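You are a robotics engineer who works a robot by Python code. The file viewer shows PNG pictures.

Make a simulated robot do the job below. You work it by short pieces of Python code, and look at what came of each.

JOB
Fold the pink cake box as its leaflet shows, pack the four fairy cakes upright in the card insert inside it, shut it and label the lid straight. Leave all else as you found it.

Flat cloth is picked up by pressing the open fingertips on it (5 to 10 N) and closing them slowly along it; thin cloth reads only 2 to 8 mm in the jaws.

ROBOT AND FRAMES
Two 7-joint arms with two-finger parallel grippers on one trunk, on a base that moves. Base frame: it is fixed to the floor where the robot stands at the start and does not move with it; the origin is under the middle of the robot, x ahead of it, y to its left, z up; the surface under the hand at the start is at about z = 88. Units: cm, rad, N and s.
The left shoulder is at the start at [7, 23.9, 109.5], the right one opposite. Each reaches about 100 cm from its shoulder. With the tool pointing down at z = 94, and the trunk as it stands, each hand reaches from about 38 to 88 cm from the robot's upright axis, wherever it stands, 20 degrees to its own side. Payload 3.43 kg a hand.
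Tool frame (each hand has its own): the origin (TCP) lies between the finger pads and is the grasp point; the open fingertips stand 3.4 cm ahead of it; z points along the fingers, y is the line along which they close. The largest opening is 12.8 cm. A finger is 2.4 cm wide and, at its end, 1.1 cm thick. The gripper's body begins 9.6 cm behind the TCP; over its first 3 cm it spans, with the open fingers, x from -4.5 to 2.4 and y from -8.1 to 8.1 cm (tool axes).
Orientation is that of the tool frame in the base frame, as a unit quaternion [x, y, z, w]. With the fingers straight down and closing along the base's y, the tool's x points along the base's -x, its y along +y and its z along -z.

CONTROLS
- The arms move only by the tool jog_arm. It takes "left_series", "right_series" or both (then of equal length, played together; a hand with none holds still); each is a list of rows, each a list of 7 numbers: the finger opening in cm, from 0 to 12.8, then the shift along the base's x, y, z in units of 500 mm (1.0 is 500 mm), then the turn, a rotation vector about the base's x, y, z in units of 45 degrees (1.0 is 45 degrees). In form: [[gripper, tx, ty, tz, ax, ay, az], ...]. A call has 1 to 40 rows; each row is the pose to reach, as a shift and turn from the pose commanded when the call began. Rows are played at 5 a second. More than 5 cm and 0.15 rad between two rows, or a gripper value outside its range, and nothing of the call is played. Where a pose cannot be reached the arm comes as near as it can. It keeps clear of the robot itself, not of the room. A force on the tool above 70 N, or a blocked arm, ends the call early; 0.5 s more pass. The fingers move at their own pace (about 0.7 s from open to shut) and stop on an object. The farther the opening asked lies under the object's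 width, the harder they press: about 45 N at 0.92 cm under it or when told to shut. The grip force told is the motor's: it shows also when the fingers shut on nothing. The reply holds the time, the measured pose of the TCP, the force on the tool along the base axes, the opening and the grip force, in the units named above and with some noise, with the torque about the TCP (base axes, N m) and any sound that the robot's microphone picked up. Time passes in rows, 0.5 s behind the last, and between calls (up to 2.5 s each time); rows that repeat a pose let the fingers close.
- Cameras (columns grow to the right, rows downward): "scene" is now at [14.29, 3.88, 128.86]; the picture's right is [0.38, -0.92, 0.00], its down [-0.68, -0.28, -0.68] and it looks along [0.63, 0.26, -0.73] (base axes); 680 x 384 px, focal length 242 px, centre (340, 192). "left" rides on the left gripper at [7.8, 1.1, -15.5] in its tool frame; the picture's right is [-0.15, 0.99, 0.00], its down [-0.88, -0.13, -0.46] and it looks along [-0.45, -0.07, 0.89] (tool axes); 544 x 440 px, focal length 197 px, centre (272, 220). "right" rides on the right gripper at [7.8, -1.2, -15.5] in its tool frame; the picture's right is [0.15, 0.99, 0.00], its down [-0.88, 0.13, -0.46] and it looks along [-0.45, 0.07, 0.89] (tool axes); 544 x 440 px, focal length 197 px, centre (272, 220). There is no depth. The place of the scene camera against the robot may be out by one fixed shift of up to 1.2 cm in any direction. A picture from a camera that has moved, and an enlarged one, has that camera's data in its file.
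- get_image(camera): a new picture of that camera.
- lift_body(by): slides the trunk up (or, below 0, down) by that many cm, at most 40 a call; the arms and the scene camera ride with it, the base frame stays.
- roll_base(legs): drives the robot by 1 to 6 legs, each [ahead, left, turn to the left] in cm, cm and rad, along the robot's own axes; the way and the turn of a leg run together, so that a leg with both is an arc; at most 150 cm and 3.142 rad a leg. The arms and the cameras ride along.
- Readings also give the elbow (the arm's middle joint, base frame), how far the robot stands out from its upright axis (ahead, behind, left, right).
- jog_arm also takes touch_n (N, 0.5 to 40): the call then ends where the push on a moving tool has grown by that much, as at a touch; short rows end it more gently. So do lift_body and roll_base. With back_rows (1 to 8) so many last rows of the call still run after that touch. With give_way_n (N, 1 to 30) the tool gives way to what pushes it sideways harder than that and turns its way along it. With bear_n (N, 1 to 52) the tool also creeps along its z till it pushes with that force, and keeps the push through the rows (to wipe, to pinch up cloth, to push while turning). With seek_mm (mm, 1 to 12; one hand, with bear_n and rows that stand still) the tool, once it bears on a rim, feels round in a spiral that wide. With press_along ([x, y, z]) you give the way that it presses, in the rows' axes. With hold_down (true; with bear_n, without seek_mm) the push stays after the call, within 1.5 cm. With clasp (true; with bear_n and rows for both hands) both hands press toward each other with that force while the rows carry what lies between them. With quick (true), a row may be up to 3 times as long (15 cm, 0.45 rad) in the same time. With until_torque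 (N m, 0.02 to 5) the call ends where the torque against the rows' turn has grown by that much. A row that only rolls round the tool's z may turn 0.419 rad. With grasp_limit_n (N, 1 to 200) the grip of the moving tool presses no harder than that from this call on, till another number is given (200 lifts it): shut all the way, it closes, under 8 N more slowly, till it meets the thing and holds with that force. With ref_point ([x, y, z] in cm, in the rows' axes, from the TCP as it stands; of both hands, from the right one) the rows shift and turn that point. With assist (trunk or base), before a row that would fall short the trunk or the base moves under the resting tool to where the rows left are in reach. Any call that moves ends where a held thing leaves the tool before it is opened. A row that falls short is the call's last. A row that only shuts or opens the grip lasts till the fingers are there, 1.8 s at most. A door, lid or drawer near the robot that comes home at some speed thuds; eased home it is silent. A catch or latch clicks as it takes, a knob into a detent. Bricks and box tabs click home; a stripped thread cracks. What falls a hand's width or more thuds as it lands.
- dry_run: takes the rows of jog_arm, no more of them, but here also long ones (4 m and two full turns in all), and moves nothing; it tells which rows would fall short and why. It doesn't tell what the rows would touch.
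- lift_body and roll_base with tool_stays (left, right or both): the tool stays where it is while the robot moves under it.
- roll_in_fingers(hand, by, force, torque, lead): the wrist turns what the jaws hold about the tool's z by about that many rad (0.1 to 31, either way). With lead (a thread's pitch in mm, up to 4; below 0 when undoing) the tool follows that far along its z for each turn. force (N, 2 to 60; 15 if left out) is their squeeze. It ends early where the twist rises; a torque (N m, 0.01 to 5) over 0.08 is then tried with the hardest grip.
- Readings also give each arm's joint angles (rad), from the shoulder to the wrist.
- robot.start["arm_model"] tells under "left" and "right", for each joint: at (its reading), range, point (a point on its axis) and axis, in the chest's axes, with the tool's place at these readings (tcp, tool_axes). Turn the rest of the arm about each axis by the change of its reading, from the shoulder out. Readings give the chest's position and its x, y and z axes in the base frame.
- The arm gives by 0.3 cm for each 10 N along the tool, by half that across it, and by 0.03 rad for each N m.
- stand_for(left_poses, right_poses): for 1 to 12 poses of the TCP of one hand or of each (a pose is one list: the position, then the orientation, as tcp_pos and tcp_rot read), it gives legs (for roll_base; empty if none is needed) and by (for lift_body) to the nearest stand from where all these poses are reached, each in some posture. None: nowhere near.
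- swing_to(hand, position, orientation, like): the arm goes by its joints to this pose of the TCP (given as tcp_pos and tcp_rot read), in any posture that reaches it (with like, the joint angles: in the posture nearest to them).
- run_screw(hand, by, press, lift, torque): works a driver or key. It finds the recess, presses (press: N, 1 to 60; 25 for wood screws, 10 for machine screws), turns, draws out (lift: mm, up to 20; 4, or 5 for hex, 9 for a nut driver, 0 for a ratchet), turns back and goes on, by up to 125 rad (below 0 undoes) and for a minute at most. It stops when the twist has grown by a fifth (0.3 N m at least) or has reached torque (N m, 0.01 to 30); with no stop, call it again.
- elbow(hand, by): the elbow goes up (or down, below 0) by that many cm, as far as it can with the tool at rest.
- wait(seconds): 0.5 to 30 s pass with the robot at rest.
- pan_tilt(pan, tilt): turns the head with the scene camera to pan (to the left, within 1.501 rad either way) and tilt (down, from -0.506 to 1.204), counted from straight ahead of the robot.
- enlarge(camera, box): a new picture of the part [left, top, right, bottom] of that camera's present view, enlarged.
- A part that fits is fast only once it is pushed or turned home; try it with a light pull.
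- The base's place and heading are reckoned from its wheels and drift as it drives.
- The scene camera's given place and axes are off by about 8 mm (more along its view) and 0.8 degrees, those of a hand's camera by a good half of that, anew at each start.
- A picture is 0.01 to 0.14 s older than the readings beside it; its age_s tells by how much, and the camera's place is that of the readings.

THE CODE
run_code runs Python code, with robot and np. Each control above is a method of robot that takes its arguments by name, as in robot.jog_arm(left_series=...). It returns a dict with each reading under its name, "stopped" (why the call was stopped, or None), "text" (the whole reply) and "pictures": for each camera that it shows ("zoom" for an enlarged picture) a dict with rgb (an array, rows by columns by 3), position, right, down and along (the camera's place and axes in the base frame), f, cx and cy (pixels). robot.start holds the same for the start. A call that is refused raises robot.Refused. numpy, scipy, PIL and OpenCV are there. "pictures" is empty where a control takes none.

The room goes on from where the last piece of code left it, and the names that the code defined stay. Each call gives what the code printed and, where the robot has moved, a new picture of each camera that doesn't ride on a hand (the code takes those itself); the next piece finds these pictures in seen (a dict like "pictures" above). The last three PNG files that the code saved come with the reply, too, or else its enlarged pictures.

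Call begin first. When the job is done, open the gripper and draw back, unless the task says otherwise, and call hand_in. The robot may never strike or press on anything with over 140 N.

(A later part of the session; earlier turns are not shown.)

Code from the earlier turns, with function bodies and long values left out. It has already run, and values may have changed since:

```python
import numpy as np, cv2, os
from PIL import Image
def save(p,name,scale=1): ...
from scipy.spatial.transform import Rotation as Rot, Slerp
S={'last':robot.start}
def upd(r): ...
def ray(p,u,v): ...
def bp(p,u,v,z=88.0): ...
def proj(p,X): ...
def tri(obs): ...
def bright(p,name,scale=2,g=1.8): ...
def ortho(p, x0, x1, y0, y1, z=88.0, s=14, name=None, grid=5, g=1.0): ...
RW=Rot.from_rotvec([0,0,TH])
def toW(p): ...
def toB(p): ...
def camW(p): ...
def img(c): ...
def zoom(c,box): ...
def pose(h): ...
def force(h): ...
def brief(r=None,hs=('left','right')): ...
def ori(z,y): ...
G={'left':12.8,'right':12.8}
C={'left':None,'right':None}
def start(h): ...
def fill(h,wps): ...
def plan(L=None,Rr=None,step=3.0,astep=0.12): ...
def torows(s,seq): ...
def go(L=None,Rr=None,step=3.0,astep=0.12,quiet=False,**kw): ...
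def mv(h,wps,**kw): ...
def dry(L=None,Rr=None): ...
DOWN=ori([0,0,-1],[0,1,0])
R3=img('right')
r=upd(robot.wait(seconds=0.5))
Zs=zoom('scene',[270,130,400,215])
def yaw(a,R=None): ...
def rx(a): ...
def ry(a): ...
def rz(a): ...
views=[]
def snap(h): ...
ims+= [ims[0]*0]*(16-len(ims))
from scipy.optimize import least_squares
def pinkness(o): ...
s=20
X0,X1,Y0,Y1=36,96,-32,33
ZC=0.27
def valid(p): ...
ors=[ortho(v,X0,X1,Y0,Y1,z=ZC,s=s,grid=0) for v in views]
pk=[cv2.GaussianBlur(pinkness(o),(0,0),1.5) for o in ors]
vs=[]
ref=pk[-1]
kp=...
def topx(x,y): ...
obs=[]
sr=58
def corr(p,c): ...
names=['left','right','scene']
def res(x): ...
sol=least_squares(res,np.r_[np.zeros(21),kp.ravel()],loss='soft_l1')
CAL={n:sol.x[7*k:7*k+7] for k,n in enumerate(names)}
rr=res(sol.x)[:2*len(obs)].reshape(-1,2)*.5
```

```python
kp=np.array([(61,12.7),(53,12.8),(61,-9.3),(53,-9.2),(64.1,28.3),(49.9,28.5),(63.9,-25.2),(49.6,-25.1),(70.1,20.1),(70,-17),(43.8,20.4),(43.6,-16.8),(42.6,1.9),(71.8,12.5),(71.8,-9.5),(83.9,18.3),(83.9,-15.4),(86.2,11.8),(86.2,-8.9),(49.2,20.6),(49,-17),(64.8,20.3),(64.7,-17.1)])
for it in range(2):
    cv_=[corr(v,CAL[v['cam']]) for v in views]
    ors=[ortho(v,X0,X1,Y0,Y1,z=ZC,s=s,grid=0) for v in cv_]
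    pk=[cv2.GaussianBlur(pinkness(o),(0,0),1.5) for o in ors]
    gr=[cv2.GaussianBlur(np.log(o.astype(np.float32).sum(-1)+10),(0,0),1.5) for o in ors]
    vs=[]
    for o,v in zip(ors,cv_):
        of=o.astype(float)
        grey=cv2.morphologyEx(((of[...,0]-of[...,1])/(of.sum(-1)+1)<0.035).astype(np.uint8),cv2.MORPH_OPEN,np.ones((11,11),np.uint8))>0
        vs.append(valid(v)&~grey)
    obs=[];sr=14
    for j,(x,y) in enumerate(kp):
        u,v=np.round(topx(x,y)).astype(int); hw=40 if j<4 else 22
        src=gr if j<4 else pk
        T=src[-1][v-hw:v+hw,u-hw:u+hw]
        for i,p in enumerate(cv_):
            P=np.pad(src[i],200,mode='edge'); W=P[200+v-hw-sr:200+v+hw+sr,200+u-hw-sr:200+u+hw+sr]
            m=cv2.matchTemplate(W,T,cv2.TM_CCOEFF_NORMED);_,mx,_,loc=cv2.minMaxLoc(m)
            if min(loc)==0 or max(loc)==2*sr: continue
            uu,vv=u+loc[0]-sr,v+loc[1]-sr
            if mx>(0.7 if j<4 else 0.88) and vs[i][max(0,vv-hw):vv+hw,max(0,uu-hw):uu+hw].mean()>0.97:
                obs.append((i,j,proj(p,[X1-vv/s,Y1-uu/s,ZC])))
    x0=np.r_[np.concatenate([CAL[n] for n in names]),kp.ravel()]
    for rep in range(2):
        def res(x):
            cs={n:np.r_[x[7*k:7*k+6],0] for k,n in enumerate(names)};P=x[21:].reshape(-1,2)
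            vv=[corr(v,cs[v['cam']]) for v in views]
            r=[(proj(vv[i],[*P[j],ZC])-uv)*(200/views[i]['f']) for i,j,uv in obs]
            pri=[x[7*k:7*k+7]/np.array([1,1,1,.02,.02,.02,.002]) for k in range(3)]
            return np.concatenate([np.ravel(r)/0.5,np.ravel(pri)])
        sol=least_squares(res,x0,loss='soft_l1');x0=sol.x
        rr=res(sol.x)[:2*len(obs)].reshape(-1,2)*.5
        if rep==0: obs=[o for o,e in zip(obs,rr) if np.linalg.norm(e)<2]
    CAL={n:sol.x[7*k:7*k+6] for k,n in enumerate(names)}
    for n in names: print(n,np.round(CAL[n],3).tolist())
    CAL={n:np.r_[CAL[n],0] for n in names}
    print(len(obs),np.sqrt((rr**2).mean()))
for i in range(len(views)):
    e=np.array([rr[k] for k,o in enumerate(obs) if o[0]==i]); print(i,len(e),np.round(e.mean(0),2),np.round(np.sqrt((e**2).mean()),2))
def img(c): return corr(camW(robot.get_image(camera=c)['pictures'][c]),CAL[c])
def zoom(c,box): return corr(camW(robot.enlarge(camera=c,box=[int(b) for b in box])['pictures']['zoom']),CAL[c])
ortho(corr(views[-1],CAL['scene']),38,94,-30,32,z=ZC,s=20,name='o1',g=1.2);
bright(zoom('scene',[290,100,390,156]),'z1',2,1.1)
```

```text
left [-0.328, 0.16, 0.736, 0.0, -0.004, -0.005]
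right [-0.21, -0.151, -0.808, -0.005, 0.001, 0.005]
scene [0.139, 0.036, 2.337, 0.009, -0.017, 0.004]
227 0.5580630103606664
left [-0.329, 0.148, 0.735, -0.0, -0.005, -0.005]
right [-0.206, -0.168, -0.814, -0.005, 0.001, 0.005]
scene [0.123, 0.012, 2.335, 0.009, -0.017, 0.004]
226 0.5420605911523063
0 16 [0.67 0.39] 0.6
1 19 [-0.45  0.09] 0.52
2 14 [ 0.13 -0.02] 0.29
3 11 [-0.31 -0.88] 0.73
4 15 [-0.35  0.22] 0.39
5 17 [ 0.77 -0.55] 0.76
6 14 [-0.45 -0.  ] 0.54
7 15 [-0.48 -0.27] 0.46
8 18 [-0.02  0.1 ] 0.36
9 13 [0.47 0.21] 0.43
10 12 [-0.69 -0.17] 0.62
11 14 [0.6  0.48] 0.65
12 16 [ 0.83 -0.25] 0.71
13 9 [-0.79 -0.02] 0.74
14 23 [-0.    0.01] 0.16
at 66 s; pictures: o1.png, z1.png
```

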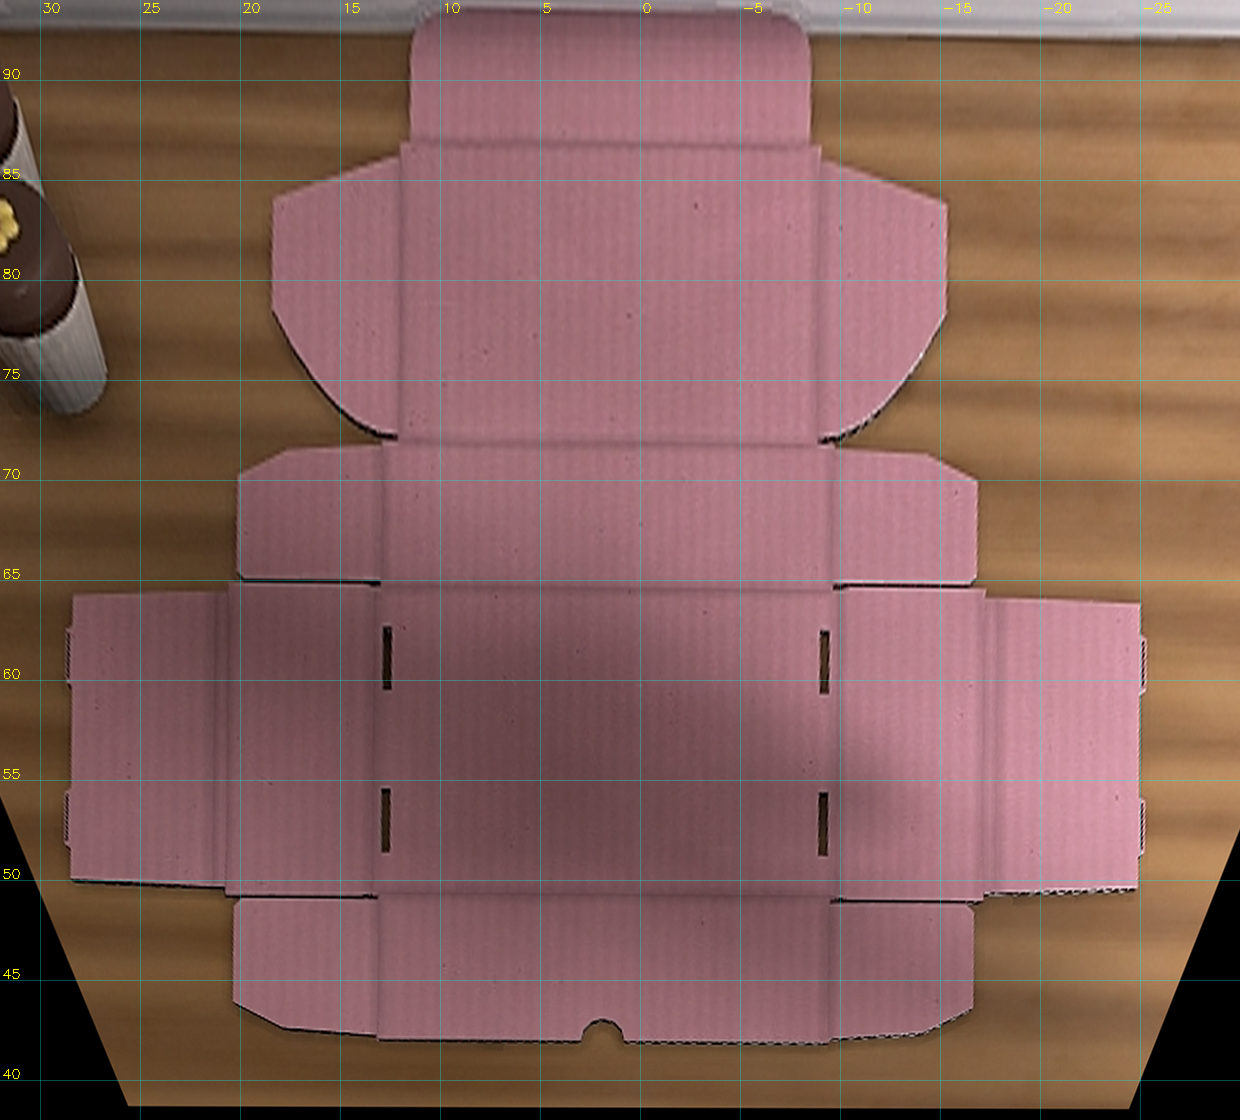

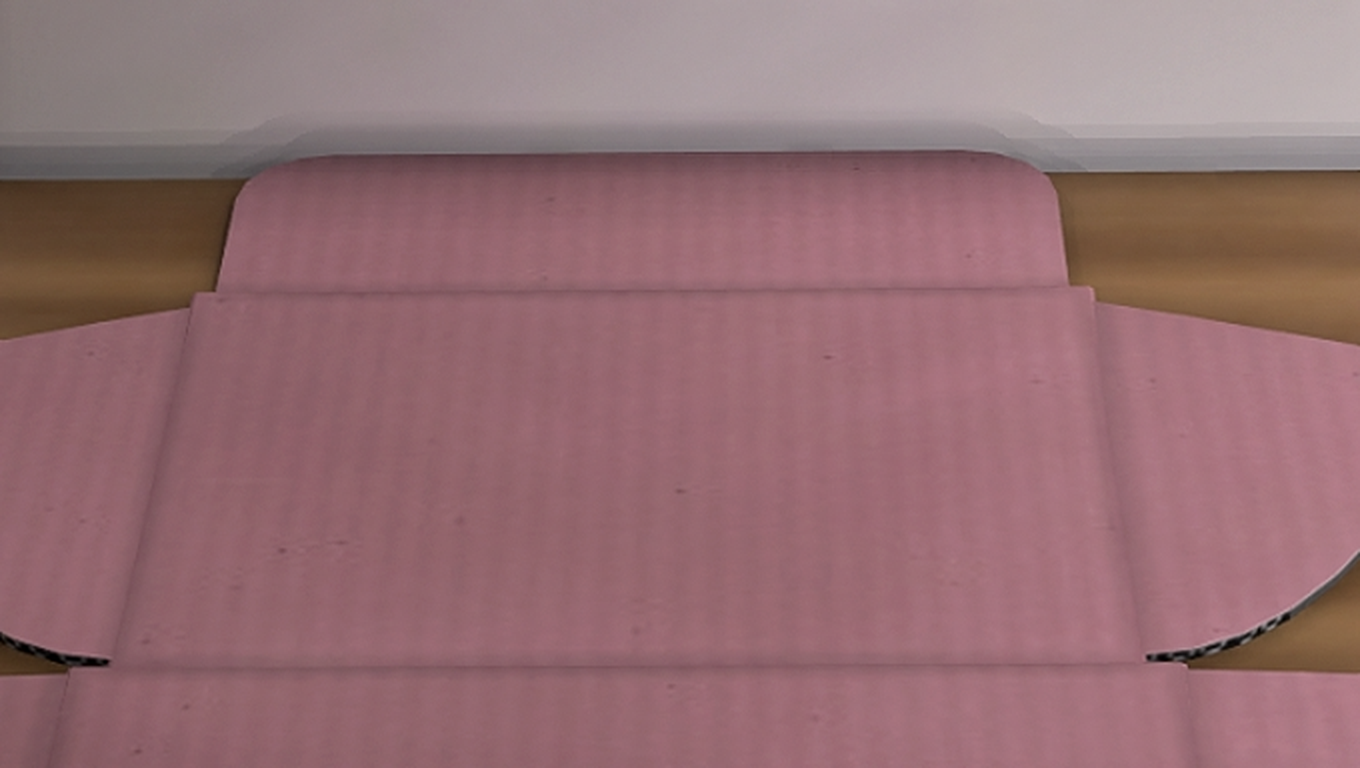

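```python
def at(pt,R,off): return np.array(pt,float)-R.apply(off)
def tip(h,off): 
    p,R=pose(h); return p+R.apply(off)
def hold(h,N=15,n=8,**kw):
    r=upd(robot.jog_arm(**{h+'_series':[[G[h],0,0,0,0,0,0]]*n},bear_n=N,hold_down=True,**kw)); C[h]=None; brief(r,[h]); return r
RL=rx(-20)*yaw(-90); print(RL.as_matrix().round(2))
RR=ry(-4)*yaw(90); print(RR.as_matrix().round(2))
offR=[0,6.4,3.4]
pl=at([59.5,9.5,0.8],RL,[0,0,3.4]); pr=at([41,-3,1.0],RR,offR)
dry(L=[(pl,RL,5)],Rr=[(pr,RR,12.8)])
go(L=[(pl+[0,3,8],RL,5)],Rr=[(pr+[0,0,8],RR,12.8)])
go(L=[(pl,RL,5)],Rr=[(pr,RR,12.8)],step=1.5)
```

```text
[[-0.    1.   -0.  ]
 [ 0.94  0.   -0.34]
 [-0.34 -0.   -0.94]]
[[-0.   -1.    0.07]
 [-1.    0.    0.  ]
 [-0.   -0.07 -1.  ]]
left hand would fall short: row 1 (row 1: joint 7 at its end (1 is at the shoulder); short by 9.1 cm and 0.471 rad; another posture of the arm reaches the last pose; with assist the robot looks for a place from which the rows are in reach)
left p [56.77 17.72 16.46] y [ 0.9   0.44 -0.06] z [ 0.06 -0.25 -0.97] F [-0.   0.3  0.7] M [-0.03  0.01  0.  ] op 3.89 gf 0.1
right p [47.66 -8.86 15.56] y [-0.94  0.33 -0.05] z [ 0.05 -0.01 -1.  ] F [ 0.3  0.7 -1.2] M [ 0.01 -0.02  0.01] op 10.08 gf 0.0
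left p [56.6  17.44 16.25] y [ 0.9   0.44 -0.07] z [ 0.05 -0.26 -0.97] F [ 0.1 -0.2  0.6] M [-0.   -0.01  0.  ] op 4.97 gf 0.0
right p [47.65 -8.24 14.39] y [-0.95  0.31 -0.05] z [ 0.05 -0.   -1.  ] F [-0.2  0.4 -0.6] M [-0.01  0.    0.  ] op 12.81 gf 0.1
at 71 s; pictures: scene
```

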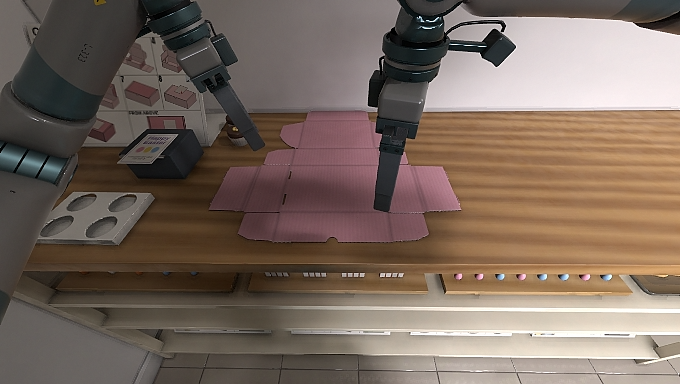

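```python
print(S['last']['text']); print([k for k in S['last']])
```

```text
time: 70.7
left_tcp_pos: [54.82, 12.33, 104.25]
left_tcp_rot: [0.418, 0.899, -0.084, 0.102]
left_wrist_force: [0.1, -0.2, 0.6]
left_moment: [0.0, -0.01, 0.0]
left_opening: 4.97
left_grasp_force: 0.0
left_joint angles: [1.4, 0.62, -0.784, 1.88, -1.463, 2.004, -2.997]
left_elbow: [35.12, 37.33, 105.62]
left hand out of reach, approached as far as the arm can: row 1 (row 1: joint 6, 7 at its end (1 is at the shoulder); short by 1.2 cm and 0.035 rad)
right_tcp_pos: [52.13, -14.73, 102.39]
right_tcp_rot: [-0.68, 0.733, -0.014, 0.022]
right_wrist_force: [-0.3, 0.3, -0.6]
right_moment: [-0.01, 0.0, 0.0]
right_opening: 12.81
right_grasp_force: 0.1
right_joint angles: [1.944, 0.496, -1.532, 2.068, -1.234, 1.606, -2.822]
right_elbow: [55.97, -48.66, 123.79]
left joints allow a turn about the tool's z of: [0.0, -6.109]
right joints allow a turn about the tool's z of: [6.283, -0.175]
trunk travel left (down, up): [-57.5, 36.5]
robot x, y, heading: [3.87, -17.86, 0.234]
stands out: [62.9, 29.9, 55.6, 47.9]
chest position: [4.28, -17.84, 109.36]
chest axes: [[0.9733, 0.2293, -0.0042], [-0.2293, 0.9733, -0.0005], [0.004, 0.0014, 1.0]]
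head pan, tilt: [0.0, 0.799]
['stopped', 'text', 'time', 'left_tcp_pos', 'left_tcp_rot', 'left_wrist_force', 'left_moment', 'left_opening', 'left_grasp_force', 'left_joint angles', 'left_elbow', 'left hand out of reach, approached as far as the arm can', 'right_tcp_pos', 'right_tcp_rot', 'right_wrist_force', 'right_moment', 'right_opening', 'right_grasp_force', 'right_joint angles', 'right_elbow', "left joints allow a turn about the tool's z of", "right joints allow a turn about the tool's z of", 'trunk travel left (down, up)', 'robot x, y, heading', 'stands out', 'chest position', 'chest axes', 'head pan, tilt', 'pictures']
at 71 s; pictures: none, as the robot has not moved
```

```python
STD=set(robot.start.keys())
def extra(r):
    for l in r['text'].split('\n'):
        if l.split(':')[0] not in STD and 'allow a turn' not in l and not l.startswith('stopped'): print('  >',l)
def brief(r=None,hs=('left','right')):
    r=r or S['last']
    for h in hs:
        p,R=pose(h);M=R.as_matrix()
        print(h,'p',np.round(p,2),'y',np.round(M[:,1],2),'z',np.round(M[:,2],2),'F',np.round(force(h),1),'M',np.round(RW.inv().apply(r[h+'_moment']),2),'op',r[h+'_opening'],'gf',r[h+'_grasp_force'],'j',np.round(r[h+'_joint angles'],1).tolist())
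    if r.get('stopped'): print('STOPPED:',r['stopped'][:110])
    extra(r)
def dry(L=None,Rr=None,pr=True):
    s,out=plan(L,Rr,1000,1.5)
    if len(next(iter(out.values())))>40:
        out={h:out[h][::2][:40] for h in out}
    r=robot.dry_run(**{h+'_series':torows(s[h],out[h]) for h in out})
    ok='fall short' not in r['text']
    if pr or not ok: print(r['text'])
    return ok
class Short(Exception): pass
def go(L=None,Rr=None,step=3.0,astep=0.12,quiet=False,check=True,**kw):
    if check and not dry(L,Rr,False): raise Short()
    s,out=plan(L,Rr,step,astep)
    n=len(next(iter(out.values())));i=0
    while i<n:
        j=min(n,i+40)
        for h in out:
            for k in range(i,j):
                if (out[h][k][1]*s[h][1].inv()).magnitude()>2.6: j=k;break
        args={h+'_series':torows(s[h],out[h][i:j]) for h in out}
        r=upd(robot.jog_arm(**args,**kw))
        short='out of reach' in r['text']
        for h in out:
            s[h]=out[h][j-1]; G[h]=s[h][2]
            C[h]=None if (r['stopped'] or short or 'bear_n' in kw or 'give_way_n' in kw) else s[h][:2]
        if short or (r['stopped'] and 'touch_n' not in kw):
            brief(r,list(out)); raise Short()
        if r['stopped']: break
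        i=j
        if i<n or quiet: extra(r)
    if not quiet: brief(r,list(out))
    return r
C={'left':None,'right':None}
r=upd(robot.lift_body(by=14)); brief(r)
go(L=[([55,25,22],yaw(0),5)],Rr=[([52,-20,22],yaw(0),12.8)])
RL=rx(-35)*yaw(90); RR=ry(-4)*yaw(-90); offR=[0,-6.4,3.4]
go(L=[([58,20,14],RL,5)],Rr=[([49,-14,16],RR,12.8)])
```

```text
left p [56.66 17.39 30.22] y [ 0.9   0.44 -0.07] z [ 0.05 -0.26 -0.97] F [-0.6 -0.3 -0.6] M [ 0.02 -0.03  0.05] op 4.97 gf 0.0 j [1.4, 0.6, -0.8, 1.9, -1.5, 2.0, -3.0]
right p [47.66 -8.13 28.37] y [-0.95  0.31 -0.05] z [ 0.05 -0.   -1.  ] F [-0.3 -0.2  0.6] M [-0.01  0.02  0.04] op 12.81 gf 0.0 j [2.0, 0.5, -1.5, 2.1, -1.2, 1.6, -2.8]
left p [54.98 25.14 22.12] y [0. 1. 0.] z [-0.  0. -1.] F [0.5 0.4 0.3] M [ 0.01 -0.01 -0.01] op 4.97 gf 0.0 j [1.6, 0.8, -1.3, 2.0, -1.4, 1.8, -2.0]
right p [ 51.99 -20.2   22.  ] y [-0.    1.   -0.01] z [-0.01 -0.01 -1.  ] F [-1.2  0.6  0.5] M [ 0.01 -0.   -0.03] op 12.81 gf 0.0 j [1.9, 0.8, -1.7, 2.0, -1.3, 1.5, -1.9]
left p [58.03 20.19 14.02] y [-1.  0.  0.] z [-0.   -0.57 -0.82] F [ 0.8  0.  -0.3] M [-0.02 -0.01  0.01] op 4.97 gf 0.0 j [1.4, 1.0, -1.3, 1.9, -1.3, 1.2, -0.8]
right p [ 48.96 -14.02  16.1 ] y [1.   0.01 0.07] z [ 0.07  0.   -1.  ] F [ 0.3 -0.2  0.3] M [ 0.02  0.01 -0.01] op 12.81 gf 0.0 j [1.9, 0.6, -1.9, 2.2, -1.5, 1.3, -0.1]
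at 79 s; pictures: scene
```

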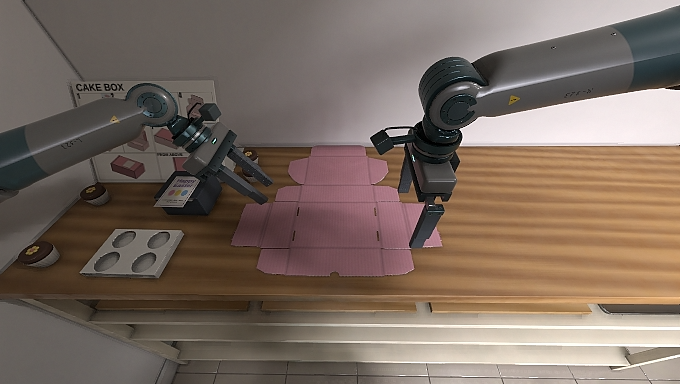

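```python
pl=at([59.5,7,2.0],RL,[0,0,3.4]); pr=at([41,-4.5,1.0],RR,offR)
go(L=[(pl+[0,0,4],RL,6),(pl,RL,6)],step=2,quiet=True)
go(L=[(pl-[0,0,2],RL,6)],step=0.3,touch_n=3)
print(tip('left',[0,0,3.4]))
hold('left',15,press_along=[0,0,-1])
go(Rr=[(pr+[0,0,5],RR,12.8),(pr,RR,12.8)],step=2,quiet=True)
go(Rr=[(pr-[0,0,1.5],RR,12.8)],step=0.2,touch_n=2)
print(tip('right',offR))
save(img('right'),'r',2)
```

```text
left p [59.51  9.02  3.81] y [-1.    0.01 -0.  ] z [-0.   -0.57 -0.82] F [ 0.2 -0.1  0. ] M [-0.01  0.    0.02] op 6.0 gf 0.1 j [1.2, 0.7, -1.4, 1.8, -1.5, 1.0, -0.6]
STOPPED: stopped in row 6 (left hand): the force on the tool changed by as much as was asked; the commanded pose now li
[59.49539534  7.06394925  1.02632293]
left p [59.5   9.05  3.77] y [-1.    0.01 -0.  ] z [-0.   -0.58 -0.82] F [-1.1  0.3 15.1] M [-0.12  0.17 -0.03] op 6.04 gf 0.1 j [1.2, 0.7, -1.4, 1.8, -1.5, 1.0, -0.7]
  > left_mean force: [-1.65, 0.25, 14.05]
  > left_still pressing with: 15
  > right_mean force: [0.09, 0.17, -0.04]
  > left_still pressing with: 15
right p [47.3  -4.67  3.88] y [1.   0.01 0.06] z [ 0.06  0.   -1.  ] F [-0.6 -0.6  1.2] M [-0.02  0.11  0.04] op 12.81 gf 0.1 j [1.7, 0.3, -2.0, 2.1, -1.7, 1.2, 0.2]
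STOPPED: stopped in row 8 (right hand): the force on the tool changed by as much as was asked; the commanded pose now l
  > left_still pressing with: 15
[41.11978157 -4.72822172  0.09477083]
at 89 s; pictures: scene, r.png
```

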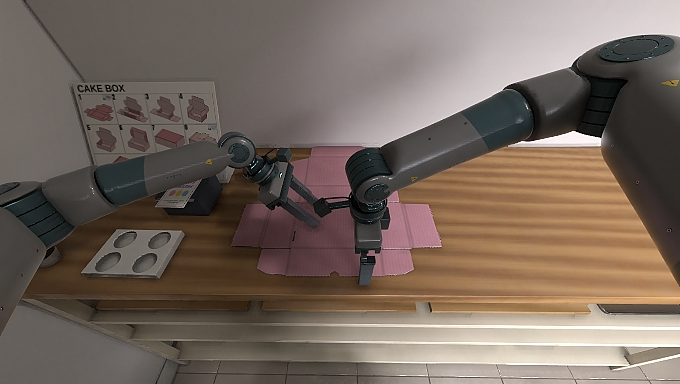

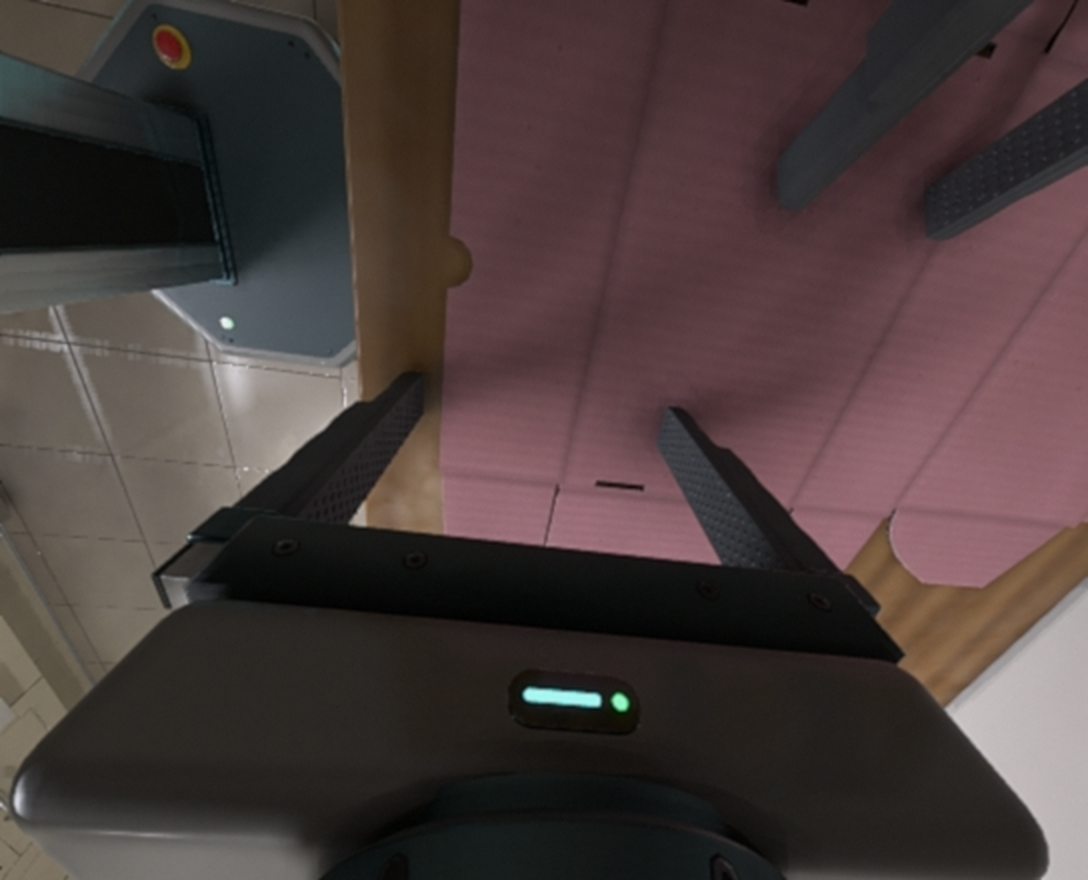

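```python
STD|={'left_still pressing with','right_still pressing with'}
p,R=start('right')
go(Rr=[(p+[1.6,0,0.0],R)],step=0.15,touch_n=4)
t0=tip('right',offR);print(t0)
p,R=start('right')
go(Rr=[(p+[0.1,0,0.1],R),(p+[0.15,0,0.7],R),(p+[0.3,0,1.5],R),(p+[0.6,0,2.5],R)],step=0.3)
save(img('right'),'r',2)
```

```text
right p [48.11 -4.45  3.89] y [1.   0.01 0.06] z [ 0.06 -0.   -1.  ] F [ 0.2 -0.4  0.9] M [ 0.02  0.01 -0.01] op 12.81 gf 0.1 j [1.7, 0.3, -2.0, 2.1, -1.7, 1.2, 0.2]
STOPPED: stopped in row 10 (right hand): the force on the tool changed by as much as was asked; the commanded pose now 
[41.92097881 -4.5212609   0.12428232]
right p [48.71 -4.45  6.29] y [1.   0.01 0.06] z [ 0.06 -0.   -1.  ] F [-0.6  0.  -0.6] M [ 0.01 -0.02  0.  ] op 12.81 gf 0.0 j [1.7, 0.4, -1.9, 2.1, -1.6, 1.2, 0.1]
at 94 s; pictures: scene, r.png
```

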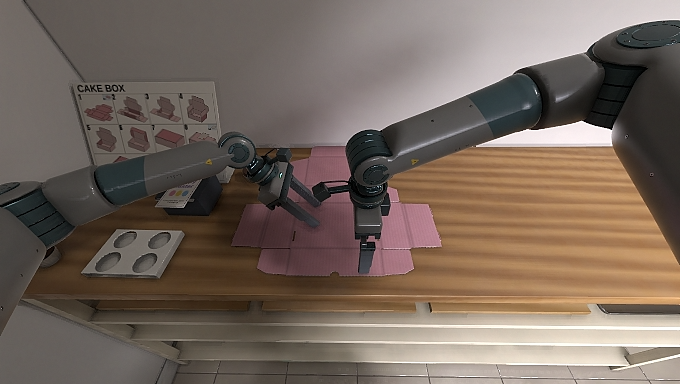

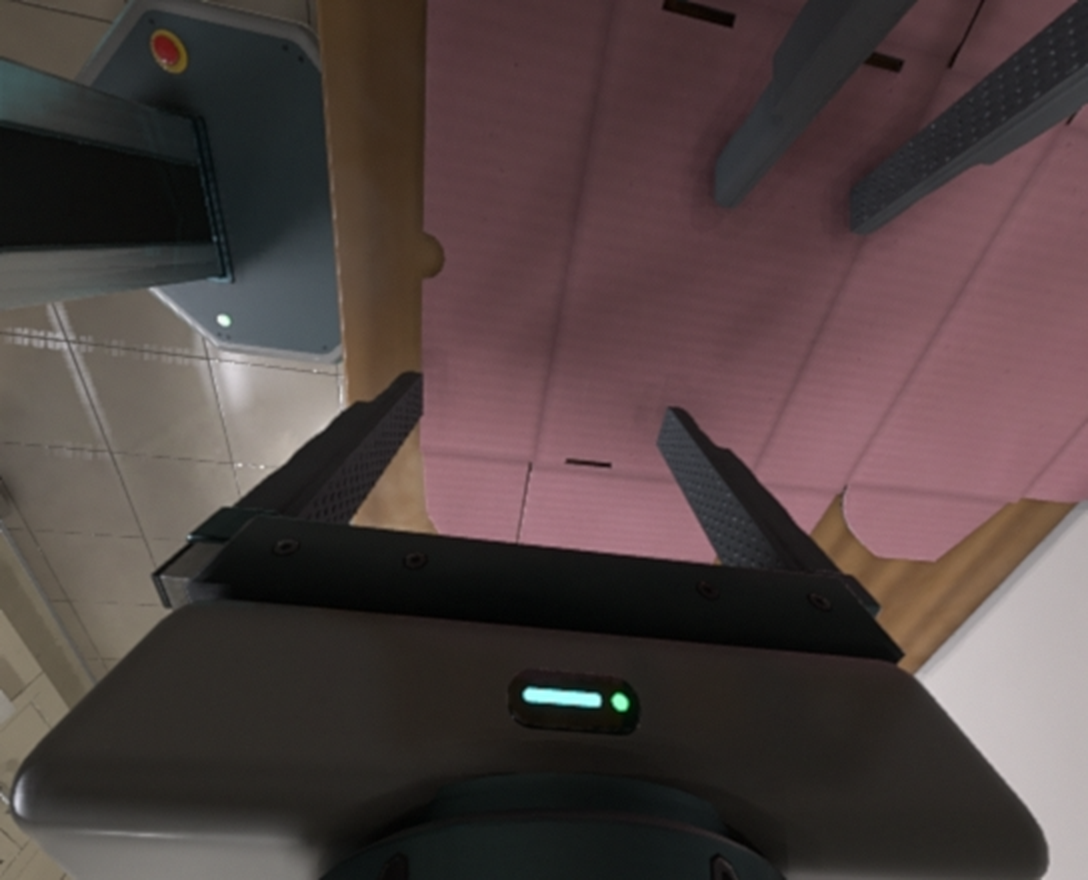

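```python
def T(h,pt,R,off,g=None): return (at(pt,R,off),R,g)
def show(h,off,tag=''):
    print(tag,'tip',np.round(tip(h,off),2),'F',np.round(force(h),1))
go(Rr=[T('r',[41.3,-4.5,2],RR,offR),T('r',[41.3,-4.5,0.3],RR,offR)],step=1,quiet=True)
for pt in [(41.3,0.1),(41.3,0.0),(41.8,0.0),(42.0,0.0),(42.1,0),(42.2,0.0)]:
    go(Rr=[T('r',[pt[0],-4.5,pt[1]],RR,offR)],step=0.3,quiet=True,check=False); show('right',offR,pt)
save(zoom('right',[170,150,260,225]),'r',2)
```

```text
(41.3, 0.1) tip [ 4.138e+01 -4.560e+00  1.000e-02] F [ 0.1 -0.4  0.8]
(41.3, 0.0) tip [ 4.138e+01 -4.580e+00  1.000e-02] F [-1.1  0.1  2.6]
(41.8, 0.0) tip [41.86 -4.66  0.05] F [-1.4  0.1  2.3]
(42.0, 0.0) tip [ 4.199e+01 -4.700e+00  2.000e-02] F [-2.9 -0.9  2.3]
(42.1, 0) tip [ 4.20e+01 -4.69e+00  1.00e-02] F [-5.1 -1.4  4. ]
(42.2, 0.0) tip [ 4.20e+01 -4.71e+00  3.00e-02] F [-6.7  1.2  1.8]
at 99 s; pictures: scene, r.png
```

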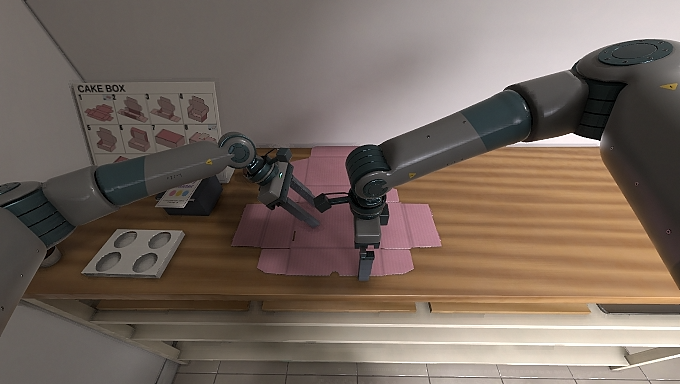

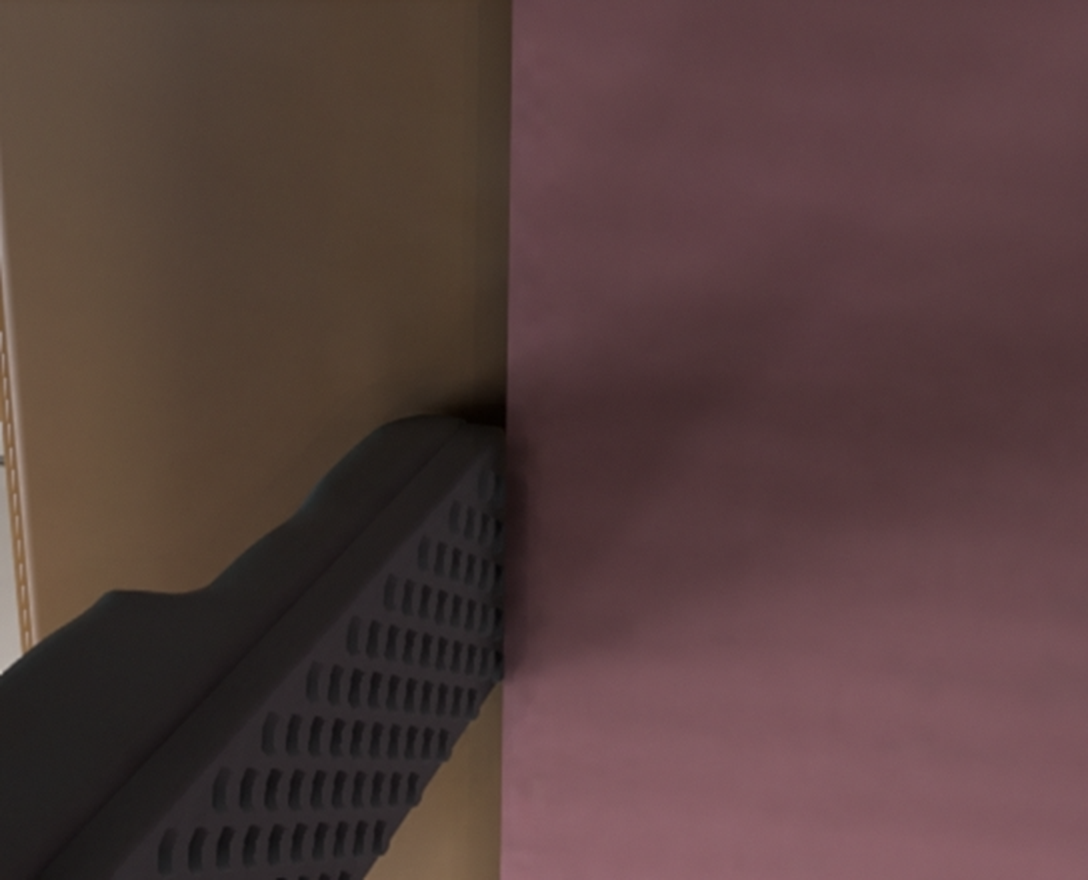

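```python
np.set_printoptions(suppress=True)
for pt in [(42.25,0.2),(42.28,0.4),(42.32,0.8),(42.45,1.4),(42.7,2.2)]:
    go(Rr=[T('r',[pt[0],-4.5,pt[1]],RR,offR)],step=0.2,quiet=True,check=False); show('right',offR,pt)
save(img('right'),'r',2)
```

```text
(42.25, 0.2) tip [42.   -4.55  0.08] F [-7.9 -0.3 -2. ]
(42.28, 0.4) tip [41.98 -4.63  0.36] F [-7.6 -0.3 -1.8]
(42.32, 0.8) tip [41.99 -4.66  0.72] F [-8.3 -0.2 -0.5]
(42.45, 1.4) tip [42.09 -4.56  1.43] F [-9.7 -1.8 -1.4]
(42.7, 2.2) tip [42.33 -4.7   2.21] F [-11.4  -1.5  -0.6]
at 104 s; pictures: scene, r.png
```

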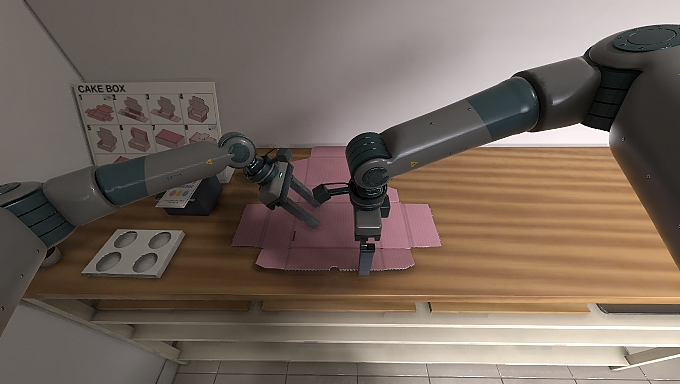

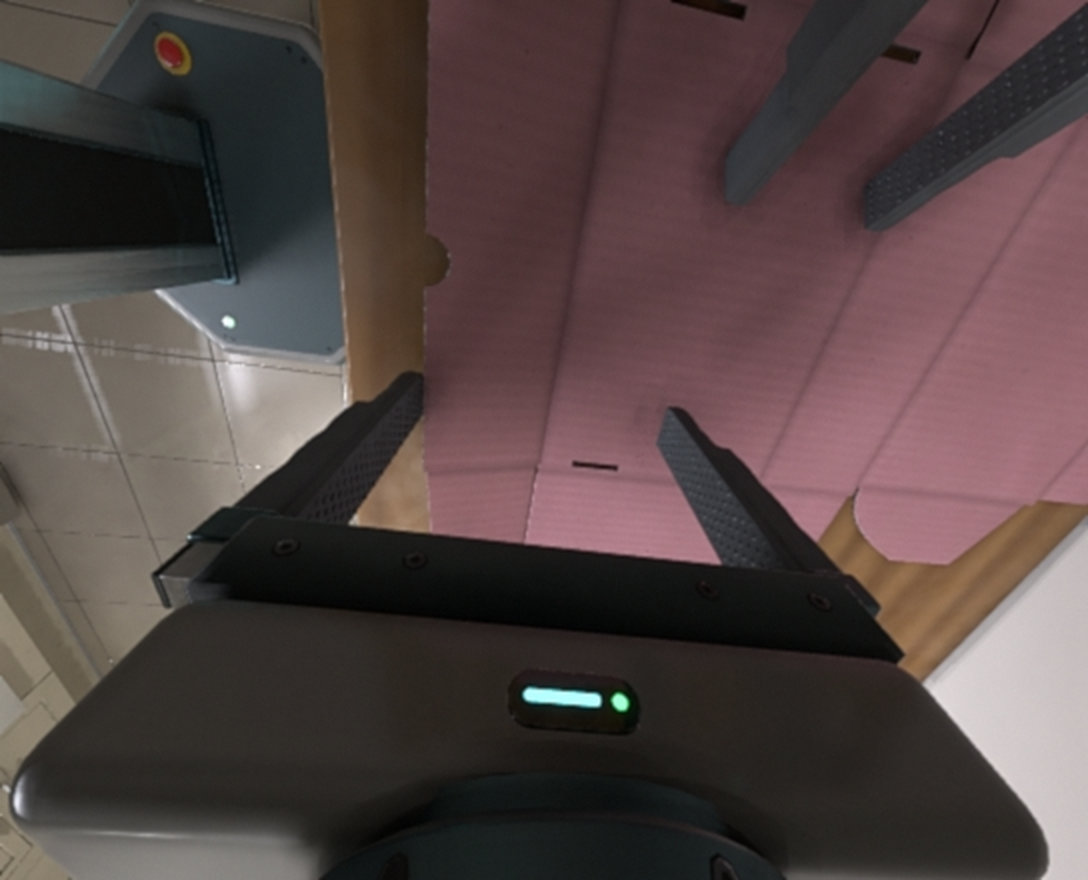

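```python
for a in (25,33,41,50):
    x=49.25-7.1*np.cos(np.radians(a)); z=7.1*np.sin(np.radians(a))-0.002*a
    go(Rr=[T('r',[x,-4.5,z],RR,offR)],step=0.4,quiet=True,check=False); show('right',offR,a)
for x,z in [(45.6,5.7),(47,5.8),(48.9,5.6),(50.0,5.4)]:
    go(Rr=[T('r',[x,-4.5,z],RR,offR)],step=0.4,quiet=True,check=False); show('right',offR,(x,z))
brief()
save(img('right'),'r',2); save(img('left'),'l',2)
```

```text
25 tip [42.56 -4.55  2.82] F [-7.1 -0.3 -1.7]
33 tip [42.93 -4.69  3.64] F [-7.4 -2.6 -0.3]
41 tip [43.66 -4.63  4.72] F [-8.4 -1.7  1.2]
50 tip [44.43 -4.66  5.45] F [-7.8 -0.6  2.3]
(45.6, 5.7) tip [45.41 -4.62  5.79] F [-5.8 -1.1  3.6]
(47, 5.8) tip [46.9  -4.49  5.8 ] F [-4.8  1.5  2.8]
(48.9, 5.6) tip [48.8  -4.7   5.56] F [-4.2 -0.7  1.6]
(50.0, 5.4) tip [49.74 -4.56  5.56] F [-4.1  0.9  1.5]
left p [59.61  9.04  3.77] y [-1.    0.01 -0.  ] z [-0.   -0.58 -0.81] F [-1.  -0.8 15.2] M [-0.17  0.15 -0.04] op 5.99 gf 0.0 j [1.2, 0.7, -1.4, 1.8, -1.5, 1.0, -0.7]
right p [55.91 -4.57  9.36] y [ 1.   -0.    0.06] z [ 0.06  0.   -1.  ] F [-4.1  0.9  1.5] M [-0.01  0.29 -0.06] op 12.81 gf 0.2 j [1.8, 0.4, -1.9, 1.9, -1.5, 1.3, -0.1]
at 113 s; pictures: scene, r.png, l.png
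```

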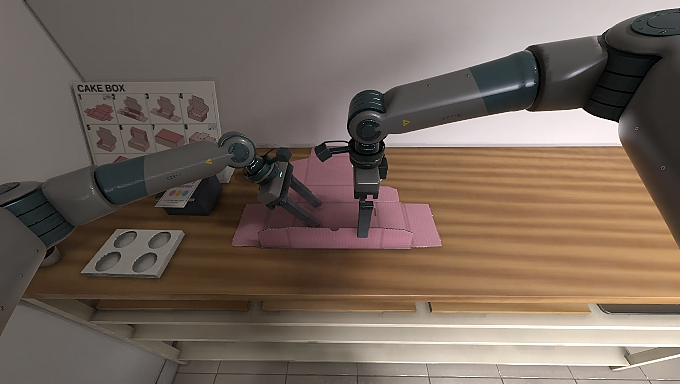

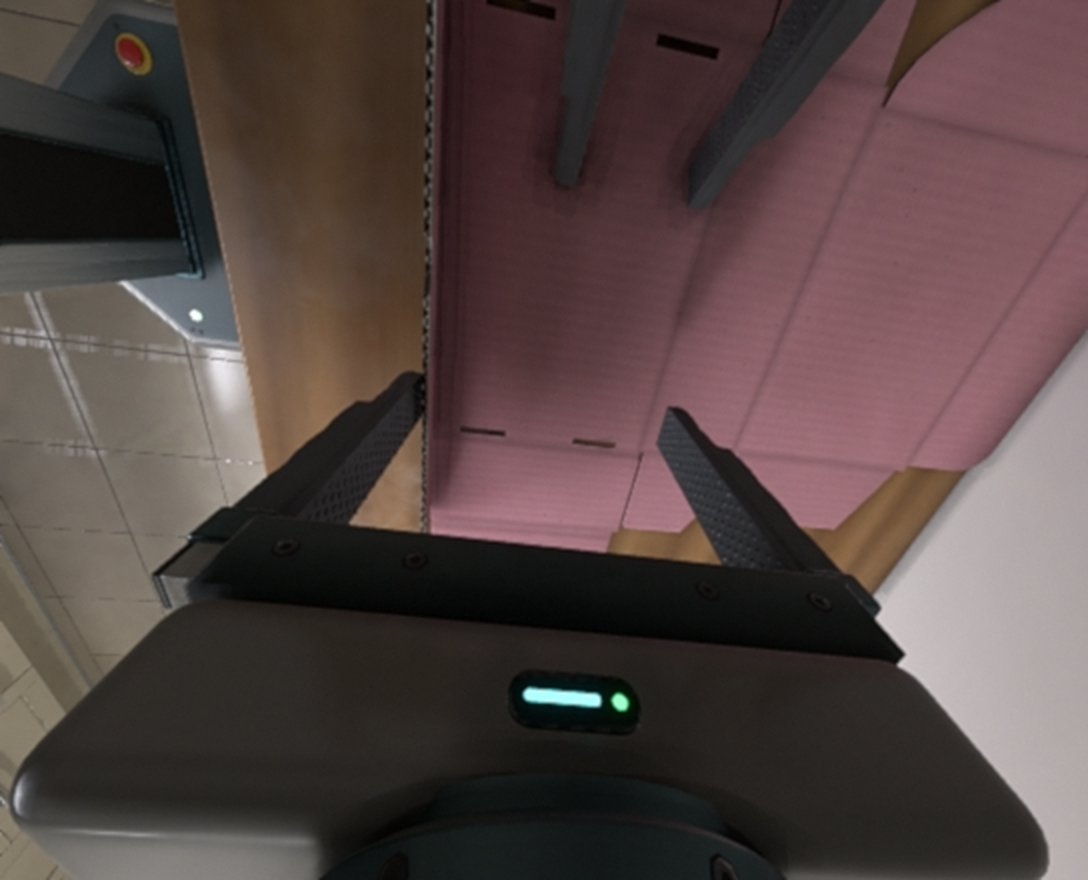

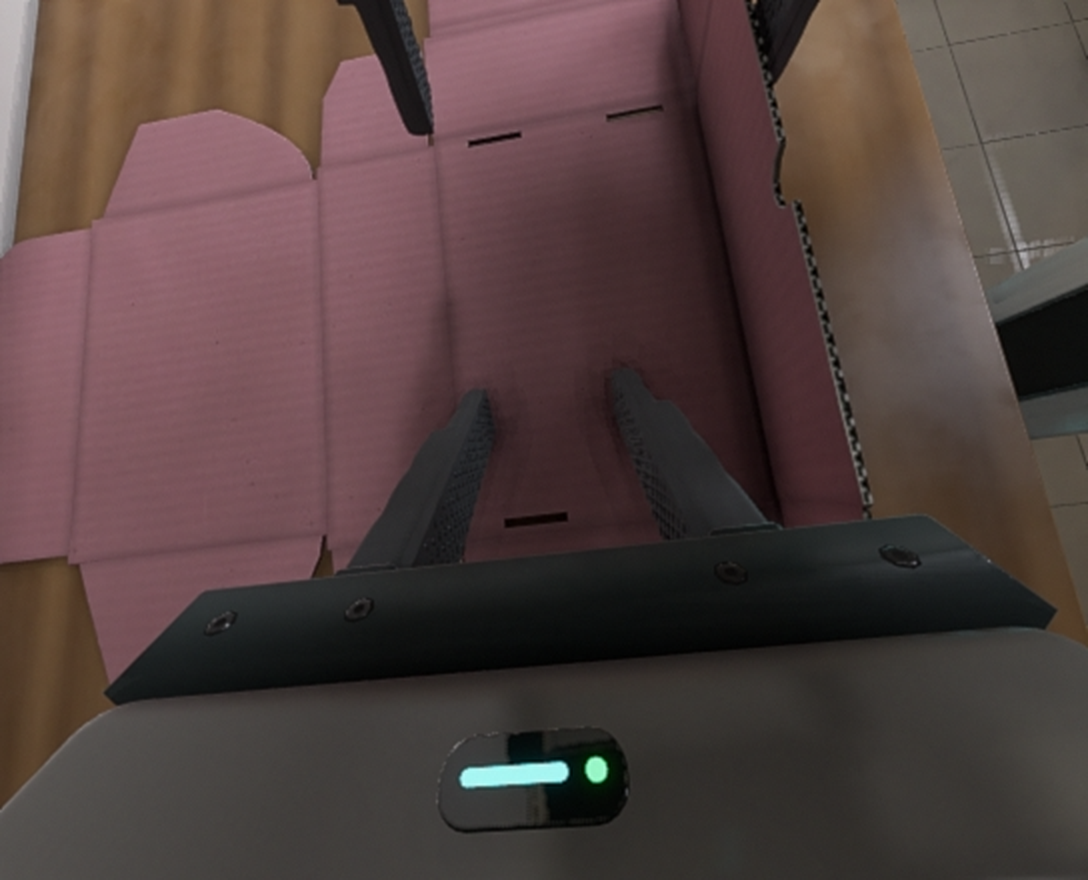

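```python
BX=dict(x=56.9,y=1.7,yaw=-0.4,front=0,back=0,lid=0,tuck=0,efl=0,efr=0,ebl=0,ebr=0,wl=0,wr=0,sl=0,sr=0,tl=0,tr=0,il=0,ir=0,roll=0,pitch=0,z=0)
ZH=0.15
def HT(pt,axis,deg):
    M=np.eye(4);R=Rot.from_rotvec(np.array(axis,float)*np.radians(deg)).as_matrix();M[:3,:3]=R;pt=np.array(pt,float);M[:3,3]=pt-R@pt;return M
def frames(B):
    F={};M=np.eye(4);M[:3,:3]=(rz(B['yaw'])*ry(B['pitch'])*rx(B['roll'])).as_matrix();M[:3,3]=[B['x'],B['y'],ZH+B['z']];F['floor']=M
    F['front']=M@HT([-7.65,0,0],[0,1,0],B['front']);F['back']=M@HT([7.65,0,0],[0,-1,0],B['back'])
    F['lid']=F['back']@HT([14.95,0,0],[0,-1,0],B['lid']);F['tuck']=F['lid']@HT([29.8,0,0],[0,-1,0],B['tuck'])
    for n,sg in (('l',1),('r',-1)):
        F['ef'+n]=F['front']@HT([0,sg*11.25,0],[sg,0,0],B['ef'+n]);F['eb'+n]=F['back']@HT([0,sg*11.25,0],[sg,0,0],B['eb'+n])
        F['w'+n]=F['lid']@HT([0,sg*10.45,0],[sg,0,0],B['w'+n])
        F['s'+n]=M@HT([0,sg*11.6,0],[sg,0,0],B['s'+n]);F['t'+n]=F['s'+n]@HT([0,sg*18.9,0],[sg,0,0],B['t'+n]);F['i'+n]=F['t'+n]@HT([0,sg*19.6,0],[sg,0,0],B['i'+n])
    return F
POLY={'floor':[(-7.65,-11.6),(7.65,-11.6),(7.65,11.6),(-7.65,11.6)],'front':[(-7.65,-11.25),(-14.9,-11.25),(-14.9,-1.05),(-13.9,0),(-14.9,1.05),(-14.9,11.25),(-7.65,11.25)],
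'back':[(7.65,-11.25),(14.95,-11.25),(14.95,11.25),(7.65,11.25)],'lid':[(14.95,-10.45),(29.8,-10.45),(29.8,10.45),(14.95,10.45)],'tuck':[(29.8,-10),(34.8,-10),(36.1,-9.4),(36.6,-8),(36.6,8),(36.1,9.4),(34.8,10),(29.8,10)]}
for n,sg in (('l',1),('r',-1)):
    ear=[(7.95,11.25),(7.95,18.45),(13.2,18.45),(14.5,16.1),(14.75,11.25)]
    POLY['eb'+n]=[(a,sg*b) for a,b in ear];POLY['ef'+n]=[(-a,sg*b) for a,b in ear]
    POLY['w'+n]=[(a,sg*b) for a,b in [(15.2,10.45),(15.7,12.1),(17.7,14.2),(21.5,16.85),(27.1,16.85),(29.2,10.45)]]
    POLY['s'+n]=[(-7.8,sg*11.6),(-7.8,sg*18.9),(7.8,sg*18.9),(7.8,sg*11.6)];POLY['t'+n]=[(-7.45,sg*18.9),(-7.45,sg*19.6),(7.45,sg*19.6),(7.45,sg*18.9)]
    POLY['i'+n]=[(-7.4,sg*19.6),(-7.12,sg*26.7),(7.12,sg*26.7),(7.4,sg*19.6)]
def bpt(B,panel,a,b,c=0): return (frames(B)[panel]@np.array([a,b,c,1.0]))[:3]
def overlay(p,B=None,name='ov',scale=2,g=1.3,only=None):
    B=B or BX;F=frames(B)
    im=cv2.resize(np.clip(p['rgb'].astype(float)*g,0,255).astype(np.uint8),None,fx=scale,fy=scale,interpolation=cv2.INTER_CUBIC)
    for k,P in POLY.items():
        if only and k not in only: continue
        X=(F[k]@np.array([[a,b,0,1] for a,b in P]).T).T[:,:3]
        if ((X-p['position'])@p['along']).min()<1: continue
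        uv=np.round(proj(p,X)*scale).astype(np.int32); cv2.polylines(im,[uv],True,(0,255,120),1,cv2.LINE_AA)
    for a in (-4,4):
        for b in (-10.95,10.95):
            X=(F['floor']@np.array([[a-1.55,b,0.12,1],[a+1.55,b,0.12,1]]).T).T[:,:3]
            if ((X-p['position'])@p['along']).min()>1: cv2.polylines(im,[np.round(proj(p,X)*scale).astype(np.int32)],False,(0,200,255),1,cv2.LINE_AA)
    Image.fromarray(im).save(name+'.png')
def fit(obs,keys,B=None,scale=2):
    B=B if B is not None else BX
    def f(x):
        b=dict(B);b.update(zip(keys,x))
        return np.concatenate([proj(p,bpt(b,*pt))*scale-np.array(uv) for p,pt,uv in obs]+[(x-np.array([B[k] for k in keys]))*0.005])
    s_=least_squares(f,np.array([B[k] for k in keys],float));B.update(zip(keys,[float(v) for v in s_.x]))
    print({k:round(B[k],2) for k in keys},'res',np.round(s_.fun[:2*len(obs)],0))
def zs(c,pts,m=12):
    p=img(c);uv=proj(p,np.array(pts,float));H,W=p['rgb'].shape[:2]
    return zoom(c,[max(0,uv[:,0].min()-m),max(0,uv[:,1].min()-m),min(W,uv[:,0].max()+m),min(H,uv[:,1].max()+m)])
for x,z in [(49,5.5),(48,5.5),(47,5.5),(46,5.5),(44,5.5)]:
    go(Rr=[T('r',[x,-4.5,z],RR,offR)],step=0.5,quiet=True,check=False); show('right',offR,(x,z))
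BX['front']=70
Pl=img('left');overlay(Pl,name='l');Ps=zoom('scene',[220,170,460,305]);overlay(Ps,name='s')
```

```text
(49, 5.5) tip [49.   -4.51  5.4 ] F [-2.3  0.7 -0.4]
(48, 5.5) tip [48.11 -4.57  5.44] F [-1.1  0.6 -0.3]
(47, 5.5) tip [47.03 -4.56  5.39] F [-0.8  1.   0.5]
(46, 5.5) tip [46.19 -4.46  5.44] F [-0.8 -0.2  0.6]
(44, 5.5) tip [44.12 -4.5   5.31] F [-0.4 -0.4  0.6]
at 118 s; pictures: scene, l.png, s.png
```

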